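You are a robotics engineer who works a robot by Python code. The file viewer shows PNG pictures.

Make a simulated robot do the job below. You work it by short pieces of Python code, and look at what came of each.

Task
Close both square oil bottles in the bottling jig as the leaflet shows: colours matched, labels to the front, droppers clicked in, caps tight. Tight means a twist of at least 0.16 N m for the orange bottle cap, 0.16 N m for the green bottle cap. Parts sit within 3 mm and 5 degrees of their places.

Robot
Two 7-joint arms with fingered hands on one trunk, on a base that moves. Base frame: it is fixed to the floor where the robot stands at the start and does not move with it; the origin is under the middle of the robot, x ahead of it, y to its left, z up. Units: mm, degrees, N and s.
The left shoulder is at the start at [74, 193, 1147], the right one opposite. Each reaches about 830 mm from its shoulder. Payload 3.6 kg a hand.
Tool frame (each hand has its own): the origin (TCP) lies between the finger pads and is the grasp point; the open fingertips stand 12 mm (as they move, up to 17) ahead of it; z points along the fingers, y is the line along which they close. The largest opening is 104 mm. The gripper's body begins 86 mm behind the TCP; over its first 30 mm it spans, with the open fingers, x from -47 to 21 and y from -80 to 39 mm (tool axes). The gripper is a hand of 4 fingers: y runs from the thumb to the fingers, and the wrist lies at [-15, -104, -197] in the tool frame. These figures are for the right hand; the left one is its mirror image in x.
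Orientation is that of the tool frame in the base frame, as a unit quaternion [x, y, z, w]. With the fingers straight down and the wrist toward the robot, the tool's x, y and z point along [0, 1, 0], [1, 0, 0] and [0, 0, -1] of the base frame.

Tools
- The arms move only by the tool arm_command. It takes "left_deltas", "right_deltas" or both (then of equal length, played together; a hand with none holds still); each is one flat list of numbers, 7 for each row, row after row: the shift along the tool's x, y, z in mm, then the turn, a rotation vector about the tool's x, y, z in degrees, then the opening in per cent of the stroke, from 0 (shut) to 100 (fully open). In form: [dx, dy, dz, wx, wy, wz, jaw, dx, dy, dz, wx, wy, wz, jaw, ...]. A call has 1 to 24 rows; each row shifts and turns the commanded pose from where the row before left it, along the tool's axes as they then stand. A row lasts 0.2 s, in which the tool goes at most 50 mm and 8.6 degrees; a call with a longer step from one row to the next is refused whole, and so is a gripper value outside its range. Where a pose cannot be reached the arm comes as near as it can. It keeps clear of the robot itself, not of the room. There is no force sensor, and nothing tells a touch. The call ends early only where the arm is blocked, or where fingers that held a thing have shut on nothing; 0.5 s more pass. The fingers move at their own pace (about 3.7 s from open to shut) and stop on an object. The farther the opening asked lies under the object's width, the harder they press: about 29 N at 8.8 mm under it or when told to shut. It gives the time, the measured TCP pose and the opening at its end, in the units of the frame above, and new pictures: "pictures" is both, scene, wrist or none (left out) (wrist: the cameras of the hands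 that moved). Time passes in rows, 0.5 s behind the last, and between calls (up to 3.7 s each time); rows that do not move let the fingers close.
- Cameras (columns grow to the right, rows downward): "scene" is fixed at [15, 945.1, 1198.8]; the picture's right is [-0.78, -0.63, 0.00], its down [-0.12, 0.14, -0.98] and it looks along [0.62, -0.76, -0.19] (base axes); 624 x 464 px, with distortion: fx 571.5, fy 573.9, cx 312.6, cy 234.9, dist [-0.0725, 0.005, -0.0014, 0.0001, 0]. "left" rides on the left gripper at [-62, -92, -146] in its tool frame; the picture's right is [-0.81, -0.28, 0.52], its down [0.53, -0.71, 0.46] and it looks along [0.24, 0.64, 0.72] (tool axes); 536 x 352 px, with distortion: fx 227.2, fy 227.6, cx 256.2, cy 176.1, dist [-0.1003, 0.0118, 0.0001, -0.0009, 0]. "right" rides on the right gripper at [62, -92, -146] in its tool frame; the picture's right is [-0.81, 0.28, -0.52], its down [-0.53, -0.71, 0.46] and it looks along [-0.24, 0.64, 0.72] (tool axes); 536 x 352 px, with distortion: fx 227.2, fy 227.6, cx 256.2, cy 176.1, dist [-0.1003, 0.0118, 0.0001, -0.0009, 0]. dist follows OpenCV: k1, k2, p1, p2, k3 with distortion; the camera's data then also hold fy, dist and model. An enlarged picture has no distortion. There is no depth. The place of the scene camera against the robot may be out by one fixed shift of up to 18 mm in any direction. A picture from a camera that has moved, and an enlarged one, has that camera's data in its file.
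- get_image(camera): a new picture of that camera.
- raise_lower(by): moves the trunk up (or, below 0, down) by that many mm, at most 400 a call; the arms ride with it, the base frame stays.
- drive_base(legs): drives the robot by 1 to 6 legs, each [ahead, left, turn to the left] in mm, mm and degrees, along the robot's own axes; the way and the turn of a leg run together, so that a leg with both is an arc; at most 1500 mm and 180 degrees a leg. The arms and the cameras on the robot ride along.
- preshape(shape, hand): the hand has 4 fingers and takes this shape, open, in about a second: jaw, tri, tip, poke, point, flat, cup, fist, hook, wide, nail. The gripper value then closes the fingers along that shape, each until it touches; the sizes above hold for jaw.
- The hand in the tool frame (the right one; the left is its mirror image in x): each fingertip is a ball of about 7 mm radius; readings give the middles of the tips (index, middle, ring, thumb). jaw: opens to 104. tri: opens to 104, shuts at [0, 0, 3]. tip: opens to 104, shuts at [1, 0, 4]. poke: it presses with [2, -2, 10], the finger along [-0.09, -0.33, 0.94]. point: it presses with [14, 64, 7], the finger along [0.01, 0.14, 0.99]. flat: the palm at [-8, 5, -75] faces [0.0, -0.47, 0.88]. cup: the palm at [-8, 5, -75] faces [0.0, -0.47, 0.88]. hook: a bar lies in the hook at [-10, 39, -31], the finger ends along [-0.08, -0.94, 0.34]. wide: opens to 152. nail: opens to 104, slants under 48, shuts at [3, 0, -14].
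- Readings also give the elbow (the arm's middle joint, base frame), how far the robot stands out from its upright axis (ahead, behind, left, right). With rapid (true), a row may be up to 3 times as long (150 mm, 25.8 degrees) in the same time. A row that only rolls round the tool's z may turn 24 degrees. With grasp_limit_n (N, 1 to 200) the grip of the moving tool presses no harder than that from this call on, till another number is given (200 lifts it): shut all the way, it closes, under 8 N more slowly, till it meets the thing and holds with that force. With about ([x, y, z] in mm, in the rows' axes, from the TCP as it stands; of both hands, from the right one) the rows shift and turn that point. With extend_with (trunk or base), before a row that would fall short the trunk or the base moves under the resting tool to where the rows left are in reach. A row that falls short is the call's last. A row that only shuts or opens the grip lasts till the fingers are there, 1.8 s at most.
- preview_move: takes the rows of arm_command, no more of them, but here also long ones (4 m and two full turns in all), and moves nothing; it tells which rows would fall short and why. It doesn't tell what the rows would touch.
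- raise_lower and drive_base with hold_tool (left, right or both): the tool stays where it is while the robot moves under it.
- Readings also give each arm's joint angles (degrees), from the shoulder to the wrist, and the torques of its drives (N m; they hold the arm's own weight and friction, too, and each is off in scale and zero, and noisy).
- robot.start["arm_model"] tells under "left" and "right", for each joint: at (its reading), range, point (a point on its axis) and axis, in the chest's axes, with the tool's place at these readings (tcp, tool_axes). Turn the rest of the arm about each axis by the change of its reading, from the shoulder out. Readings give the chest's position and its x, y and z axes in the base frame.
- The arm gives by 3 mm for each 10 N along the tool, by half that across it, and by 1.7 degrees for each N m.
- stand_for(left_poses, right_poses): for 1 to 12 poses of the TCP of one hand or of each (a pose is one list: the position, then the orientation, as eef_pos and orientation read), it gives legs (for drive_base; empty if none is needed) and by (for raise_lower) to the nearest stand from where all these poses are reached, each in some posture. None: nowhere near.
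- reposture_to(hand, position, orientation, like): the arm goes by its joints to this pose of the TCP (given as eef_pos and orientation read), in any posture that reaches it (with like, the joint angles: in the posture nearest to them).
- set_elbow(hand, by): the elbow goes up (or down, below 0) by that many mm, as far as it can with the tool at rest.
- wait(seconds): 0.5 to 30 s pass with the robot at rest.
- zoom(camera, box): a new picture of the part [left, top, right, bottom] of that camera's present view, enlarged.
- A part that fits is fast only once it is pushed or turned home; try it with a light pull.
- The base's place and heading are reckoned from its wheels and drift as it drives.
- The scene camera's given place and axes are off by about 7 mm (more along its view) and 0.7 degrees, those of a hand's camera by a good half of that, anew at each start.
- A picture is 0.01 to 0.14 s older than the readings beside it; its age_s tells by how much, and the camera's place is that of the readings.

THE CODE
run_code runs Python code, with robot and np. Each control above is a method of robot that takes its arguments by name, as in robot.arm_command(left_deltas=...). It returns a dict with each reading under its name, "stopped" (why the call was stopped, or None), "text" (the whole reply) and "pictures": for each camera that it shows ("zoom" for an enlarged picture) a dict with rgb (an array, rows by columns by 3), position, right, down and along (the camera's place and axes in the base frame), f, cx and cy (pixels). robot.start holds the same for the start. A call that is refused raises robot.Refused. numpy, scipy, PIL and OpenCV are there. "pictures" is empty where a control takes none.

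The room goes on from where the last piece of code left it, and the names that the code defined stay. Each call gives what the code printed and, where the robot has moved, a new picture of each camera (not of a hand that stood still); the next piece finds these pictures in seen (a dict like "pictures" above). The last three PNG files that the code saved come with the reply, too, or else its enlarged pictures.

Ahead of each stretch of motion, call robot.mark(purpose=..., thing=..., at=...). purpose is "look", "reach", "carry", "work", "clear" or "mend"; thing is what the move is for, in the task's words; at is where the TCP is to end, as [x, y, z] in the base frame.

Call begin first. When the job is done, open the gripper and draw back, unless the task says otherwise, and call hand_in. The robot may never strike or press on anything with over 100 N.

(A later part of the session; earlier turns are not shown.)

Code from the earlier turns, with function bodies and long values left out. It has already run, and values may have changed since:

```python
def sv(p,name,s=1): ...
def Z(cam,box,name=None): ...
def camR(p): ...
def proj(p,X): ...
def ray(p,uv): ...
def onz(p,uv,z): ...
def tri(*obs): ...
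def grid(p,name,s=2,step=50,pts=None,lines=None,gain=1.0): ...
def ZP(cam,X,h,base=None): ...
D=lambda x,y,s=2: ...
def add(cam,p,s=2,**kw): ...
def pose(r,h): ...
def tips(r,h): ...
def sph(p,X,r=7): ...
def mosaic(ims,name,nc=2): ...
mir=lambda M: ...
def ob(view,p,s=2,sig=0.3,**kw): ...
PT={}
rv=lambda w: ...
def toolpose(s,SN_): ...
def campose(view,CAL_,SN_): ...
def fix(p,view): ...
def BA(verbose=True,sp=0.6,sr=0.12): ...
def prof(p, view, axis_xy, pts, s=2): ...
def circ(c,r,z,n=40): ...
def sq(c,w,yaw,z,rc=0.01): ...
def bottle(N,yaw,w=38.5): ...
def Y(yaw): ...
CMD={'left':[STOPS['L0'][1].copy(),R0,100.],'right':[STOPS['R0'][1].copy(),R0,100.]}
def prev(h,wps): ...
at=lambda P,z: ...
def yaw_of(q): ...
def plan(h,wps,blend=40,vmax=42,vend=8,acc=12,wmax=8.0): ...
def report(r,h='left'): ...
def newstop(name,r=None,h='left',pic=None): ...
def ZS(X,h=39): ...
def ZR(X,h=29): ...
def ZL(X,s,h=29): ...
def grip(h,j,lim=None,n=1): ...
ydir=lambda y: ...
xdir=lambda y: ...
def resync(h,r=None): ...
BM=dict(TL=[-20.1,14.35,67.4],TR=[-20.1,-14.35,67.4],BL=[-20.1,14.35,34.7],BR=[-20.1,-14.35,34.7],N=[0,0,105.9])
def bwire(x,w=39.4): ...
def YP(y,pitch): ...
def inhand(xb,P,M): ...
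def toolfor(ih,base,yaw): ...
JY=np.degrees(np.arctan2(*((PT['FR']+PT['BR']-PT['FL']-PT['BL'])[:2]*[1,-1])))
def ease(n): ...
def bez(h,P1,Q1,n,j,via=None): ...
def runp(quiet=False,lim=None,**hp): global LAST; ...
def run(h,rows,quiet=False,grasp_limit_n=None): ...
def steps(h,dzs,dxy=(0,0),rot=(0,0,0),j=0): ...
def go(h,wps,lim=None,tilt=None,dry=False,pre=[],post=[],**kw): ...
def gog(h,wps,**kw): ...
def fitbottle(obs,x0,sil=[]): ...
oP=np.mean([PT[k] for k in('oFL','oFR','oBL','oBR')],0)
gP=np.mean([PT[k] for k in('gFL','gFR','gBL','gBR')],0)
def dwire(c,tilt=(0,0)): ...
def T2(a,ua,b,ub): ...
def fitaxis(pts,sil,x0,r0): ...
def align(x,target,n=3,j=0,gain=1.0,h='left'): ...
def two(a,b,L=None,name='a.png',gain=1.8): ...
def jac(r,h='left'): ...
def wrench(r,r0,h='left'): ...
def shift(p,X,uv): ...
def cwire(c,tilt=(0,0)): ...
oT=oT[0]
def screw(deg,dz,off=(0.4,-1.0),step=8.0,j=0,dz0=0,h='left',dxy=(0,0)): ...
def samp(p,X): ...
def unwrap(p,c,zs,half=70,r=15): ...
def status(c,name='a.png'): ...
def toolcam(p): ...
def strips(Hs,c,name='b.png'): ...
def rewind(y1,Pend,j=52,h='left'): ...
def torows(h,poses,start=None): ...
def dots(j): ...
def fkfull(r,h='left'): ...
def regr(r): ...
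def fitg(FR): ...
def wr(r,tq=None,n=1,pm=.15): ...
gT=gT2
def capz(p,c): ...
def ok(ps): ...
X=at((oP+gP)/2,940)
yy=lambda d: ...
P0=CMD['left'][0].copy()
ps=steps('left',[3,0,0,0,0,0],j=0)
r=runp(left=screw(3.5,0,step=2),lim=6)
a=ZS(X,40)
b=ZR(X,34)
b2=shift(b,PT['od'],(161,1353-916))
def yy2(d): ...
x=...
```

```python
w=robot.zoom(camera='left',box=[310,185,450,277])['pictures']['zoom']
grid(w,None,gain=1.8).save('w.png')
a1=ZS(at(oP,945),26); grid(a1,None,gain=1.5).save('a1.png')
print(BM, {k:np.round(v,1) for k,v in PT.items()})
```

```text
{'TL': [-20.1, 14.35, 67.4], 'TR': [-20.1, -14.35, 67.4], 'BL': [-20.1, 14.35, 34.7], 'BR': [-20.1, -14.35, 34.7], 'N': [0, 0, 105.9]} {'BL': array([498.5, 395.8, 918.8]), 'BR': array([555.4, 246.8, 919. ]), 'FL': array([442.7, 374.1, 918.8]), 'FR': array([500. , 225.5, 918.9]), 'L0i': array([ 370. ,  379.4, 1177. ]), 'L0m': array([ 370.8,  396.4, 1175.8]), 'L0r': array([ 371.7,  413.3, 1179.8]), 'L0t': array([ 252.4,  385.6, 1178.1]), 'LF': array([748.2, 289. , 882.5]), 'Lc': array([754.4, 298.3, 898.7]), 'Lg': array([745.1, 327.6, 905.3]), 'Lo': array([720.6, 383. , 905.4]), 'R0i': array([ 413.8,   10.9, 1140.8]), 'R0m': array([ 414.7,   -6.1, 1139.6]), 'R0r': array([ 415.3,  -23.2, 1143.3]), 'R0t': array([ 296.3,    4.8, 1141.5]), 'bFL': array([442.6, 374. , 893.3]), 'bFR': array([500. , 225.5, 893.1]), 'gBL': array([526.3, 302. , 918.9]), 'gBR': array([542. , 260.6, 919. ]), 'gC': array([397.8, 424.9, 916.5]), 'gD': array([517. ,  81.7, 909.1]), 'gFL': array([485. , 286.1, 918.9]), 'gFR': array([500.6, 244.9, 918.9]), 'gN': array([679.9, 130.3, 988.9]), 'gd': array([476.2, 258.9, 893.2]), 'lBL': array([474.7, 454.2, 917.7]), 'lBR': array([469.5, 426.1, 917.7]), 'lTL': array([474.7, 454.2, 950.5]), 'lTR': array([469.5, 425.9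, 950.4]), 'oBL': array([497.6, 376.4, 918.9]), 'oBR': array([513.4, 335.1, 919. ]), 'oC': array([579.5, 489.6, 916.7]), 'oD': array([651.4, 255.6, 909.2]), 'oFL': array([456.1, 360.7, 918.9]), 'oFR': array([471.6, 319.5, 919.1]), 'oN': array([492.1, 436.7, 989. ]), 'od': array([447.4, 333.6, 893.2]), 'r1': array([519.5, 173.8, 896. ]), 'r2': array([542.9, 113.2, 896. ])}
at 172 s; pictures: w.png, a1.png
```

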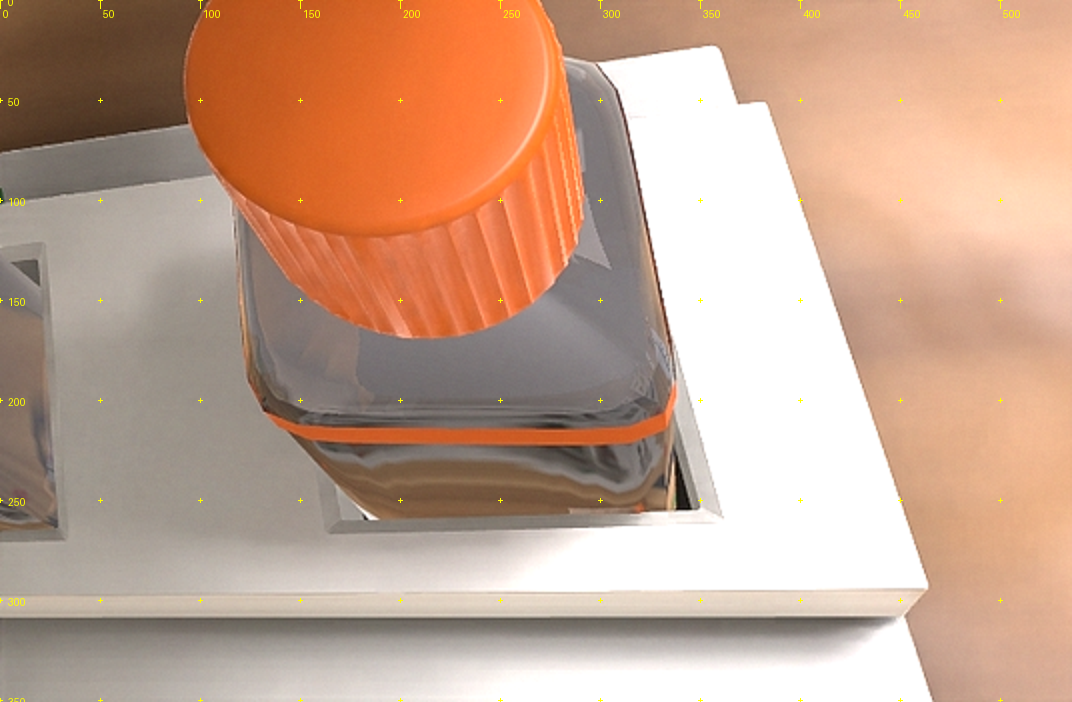

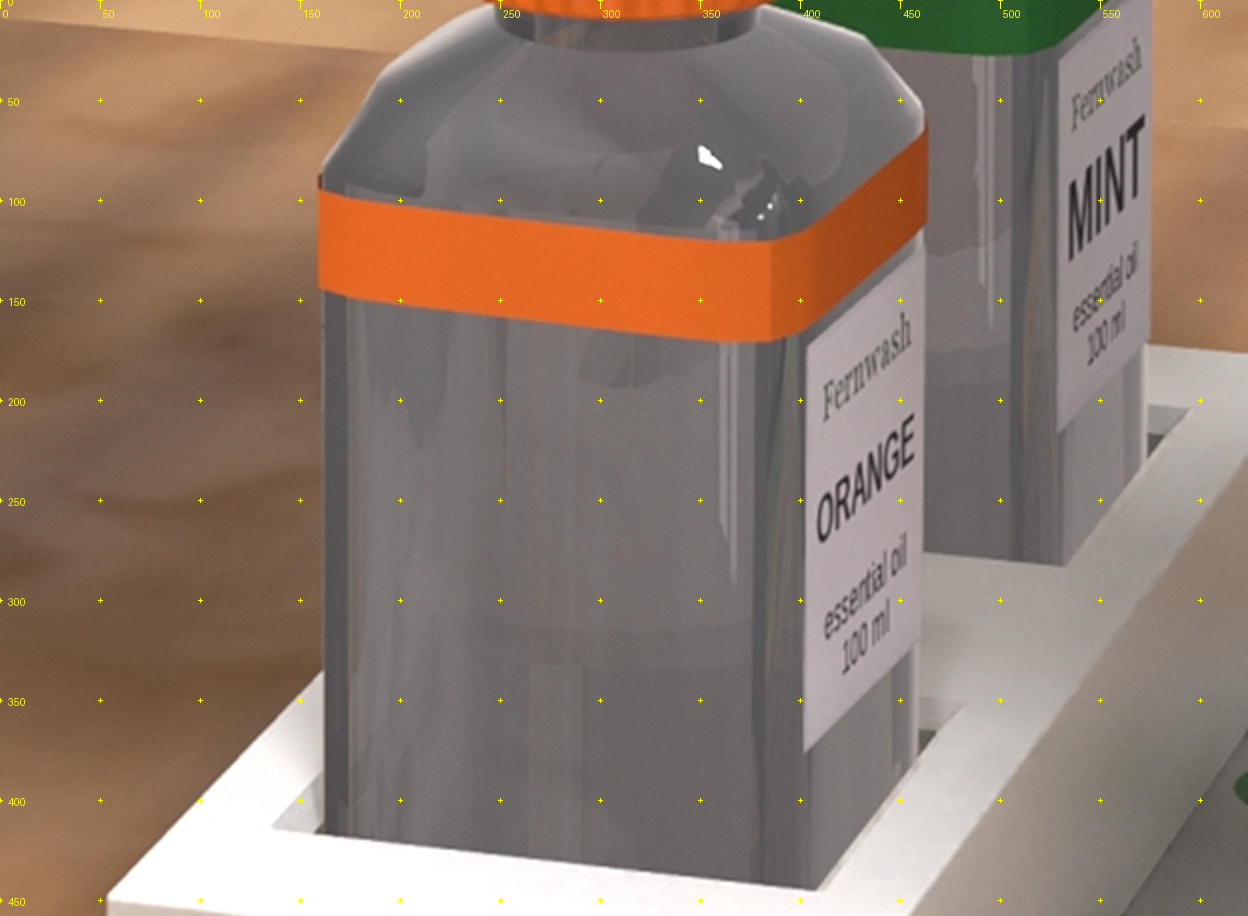

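```python
def dirn(p,u,v): return np.array(p['along'])+(u-p['cx'])/p['f']*np.array(p['right'])+(v-p['cy'])/p['f']*np.array(p['down'])
def lineyaw(p,A,B):
    n=np.cross(dirn(p,*A),dirn(p,*B)); d=np.cross(n,[0,0,1]); return np.degrees(np.arctan2(d[1],d[0]))%90
im=w['rgb'].astype(float); o=im[...,0]-im[...,2]
us=np.arange(158,305,3); vs=[]
for u in us:
    c=o[205:230,u]; c=np.clip(c-0.4*c.max(),0,None); vs.append((c*np.arange(205,230)).sum()/c.sum())
k=np.polyfit(us,vs,1); yb=lineyaw(w,(158,np.polyval(k,158)),(305,np.polyval(k,305)))
print('band',yb,'jig back edge',lineyaw(w,(0,298),(463,294)),'pocket',lineyaw(w,(165,266.5),(361,259)),'jig side',lineyaw(w,(383,52),(464,293)))
```

```text
band 16.931369754072122 jig back edge 20.81304391975651 pocket 21.495178645203254 jig side 20.792368379231675
at 172 s; pictures: none, as the robot has not moved
```

```python
P0=CMD['left'][0].copy(); E=np.array([440,300,1120.])
robot.mark(purpose='clear',thing='green bottle cap',at=[440,300,1120])
r=runp(left=steps('left',[0],j=52),quiet=True)
print(r['left_gripper_width'])
if r['left_gripper_width']>45 and not r['stopped']:
    gog('left',[(at(P0,1064),-130,55),(E,-90,100)],blend=30)
a=ZS(at((oP+gP)/2,955),62); b=ZR(at((oP+gP)/2,955),50); two(a,b,name='fin.png')
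a=ZS(X,40); b=ZR(X,34); two(a,b,name='chk.png')
```

```text
52.0
10 every row is in reach
t 175.5 stopped None | cmd [ 440.  300. 1120.] -90.0 | meas-cmd [-2.6  0.2 -4.2] rot [ 0.   -0.23  0.23] | w 97.4
 tips [[-8.7, 59.2, 2.1], [9.1, 59.6, 4.1], [25.4, -6.8, -56.2], [-0.2, -58.7, 2.7]]
 q [-17.2, 111.2, 64.5, 90.5, 139.0, -90.1, -65.0] tau [7.86, 6.57, 4.66, -2.19, 0.44, 0.22, 0.12] elbow [182.8, 473.8, 1232.1] chest [57.0, -0.9, 1156.9]
at 176 s; pictures: scene, left, fin.png, chk.png
```

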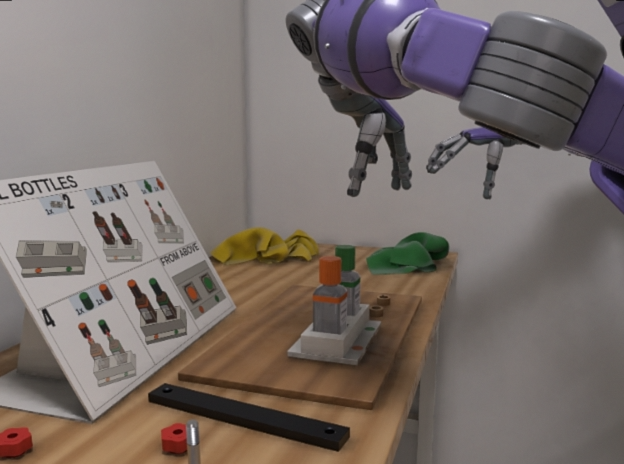

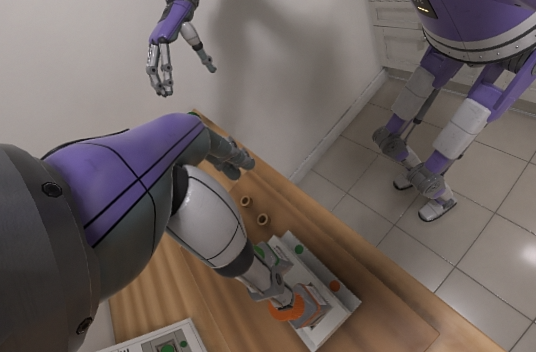

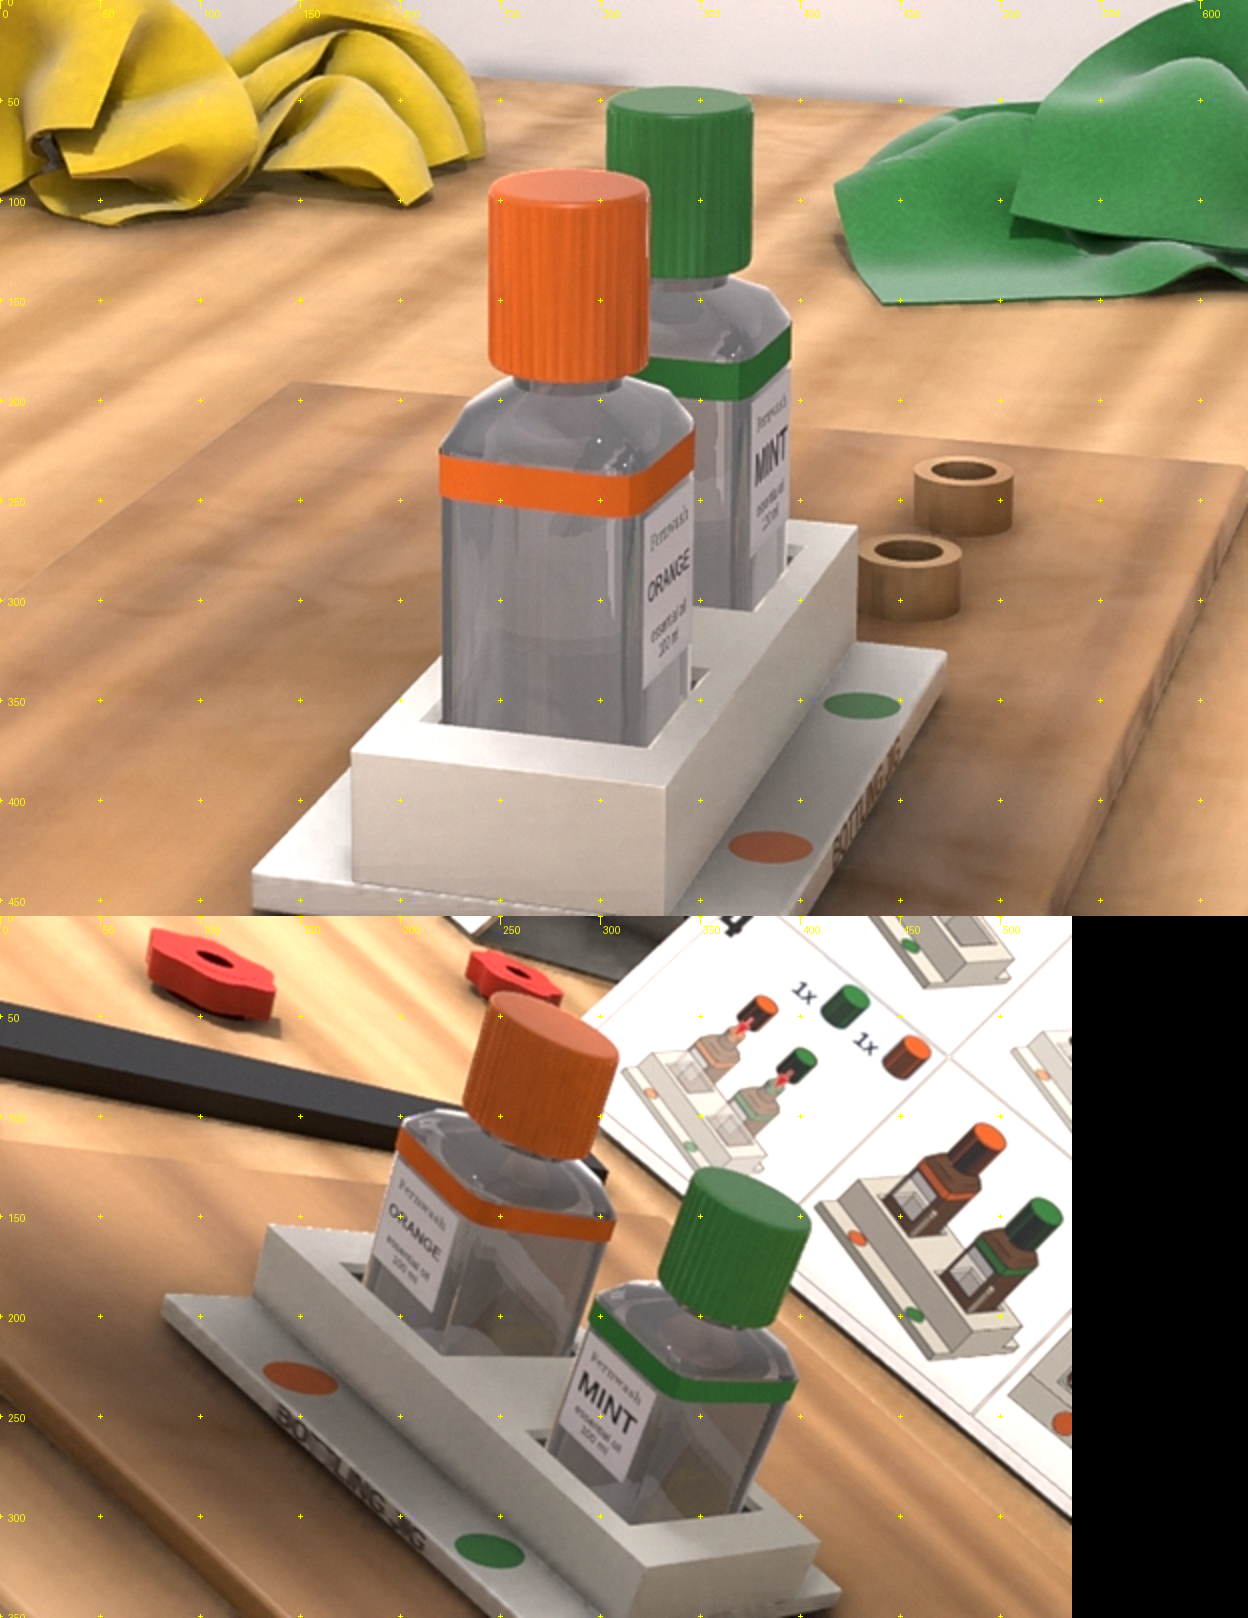

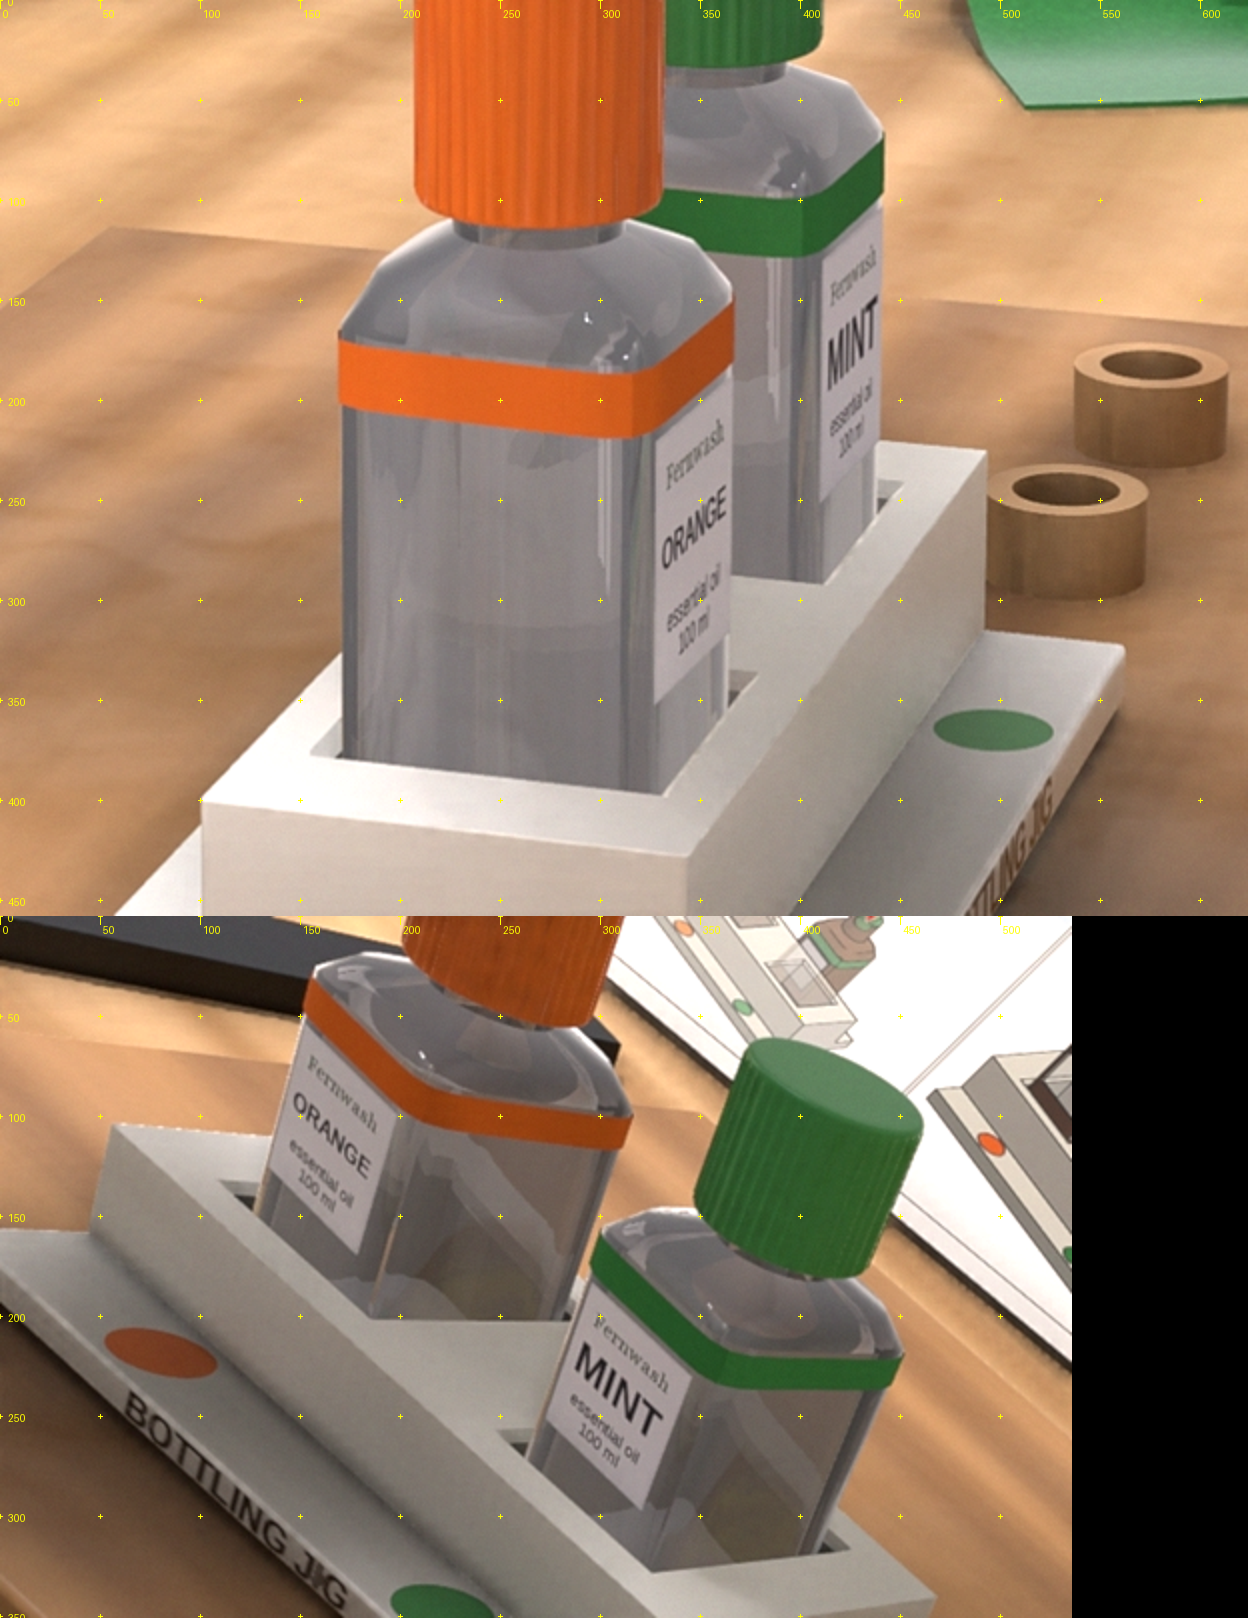

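```python
b2=shift(b,PT['od'],(161,1353-916))
x=fitbottle([(a,dict(TL=(823,258),BL=(819,505),TR=(882,205),BR=(878,449))),(b2,yy2(dict(TL=(591,1286),TR=(692,1379),BL=(545,1418),BR=(642,1510))))],np.r_[gP,0,0,JY])
print('green yaw',x[5]-JY,'xy off',x[:2]-gP[:2])
for n,c in (('orange',oT),('green',gT)): print(n,'cap bottom z',capz(ZS(at(c,1000),32),c))
```

```text
shift [-1.04  0.13]
bottle base [513.37 274.36 892.71] tilt [0.92 0.1 ] yaw 19.314900068146844 w 39.6 res [0.31 0.36 0.34 0.97 0.18 0.44 0.21 0.5  0.  ]
green yaw -1.7715402094118282 xy off [-0.09  0.96]
orange cap bottom z 984.9999999999955
green cap bottom z 984.9999999999955
at 178 s; pictures: 525_zoom.png, 526_zoom.png
```

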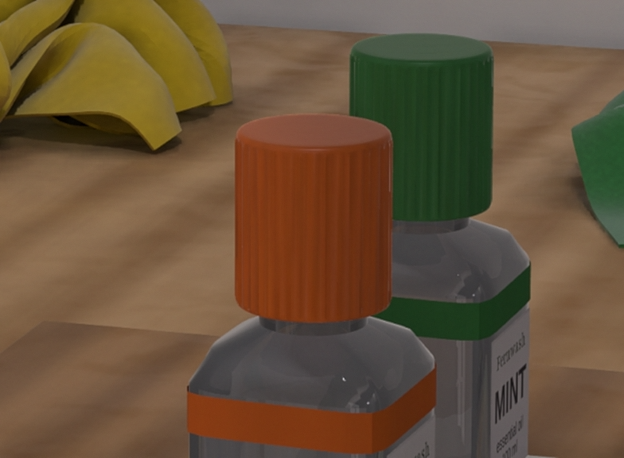

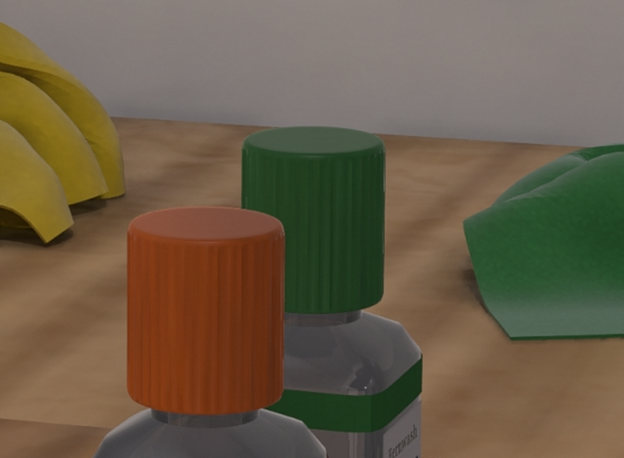

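Request:
hand_in()

```text
Handed in.
```

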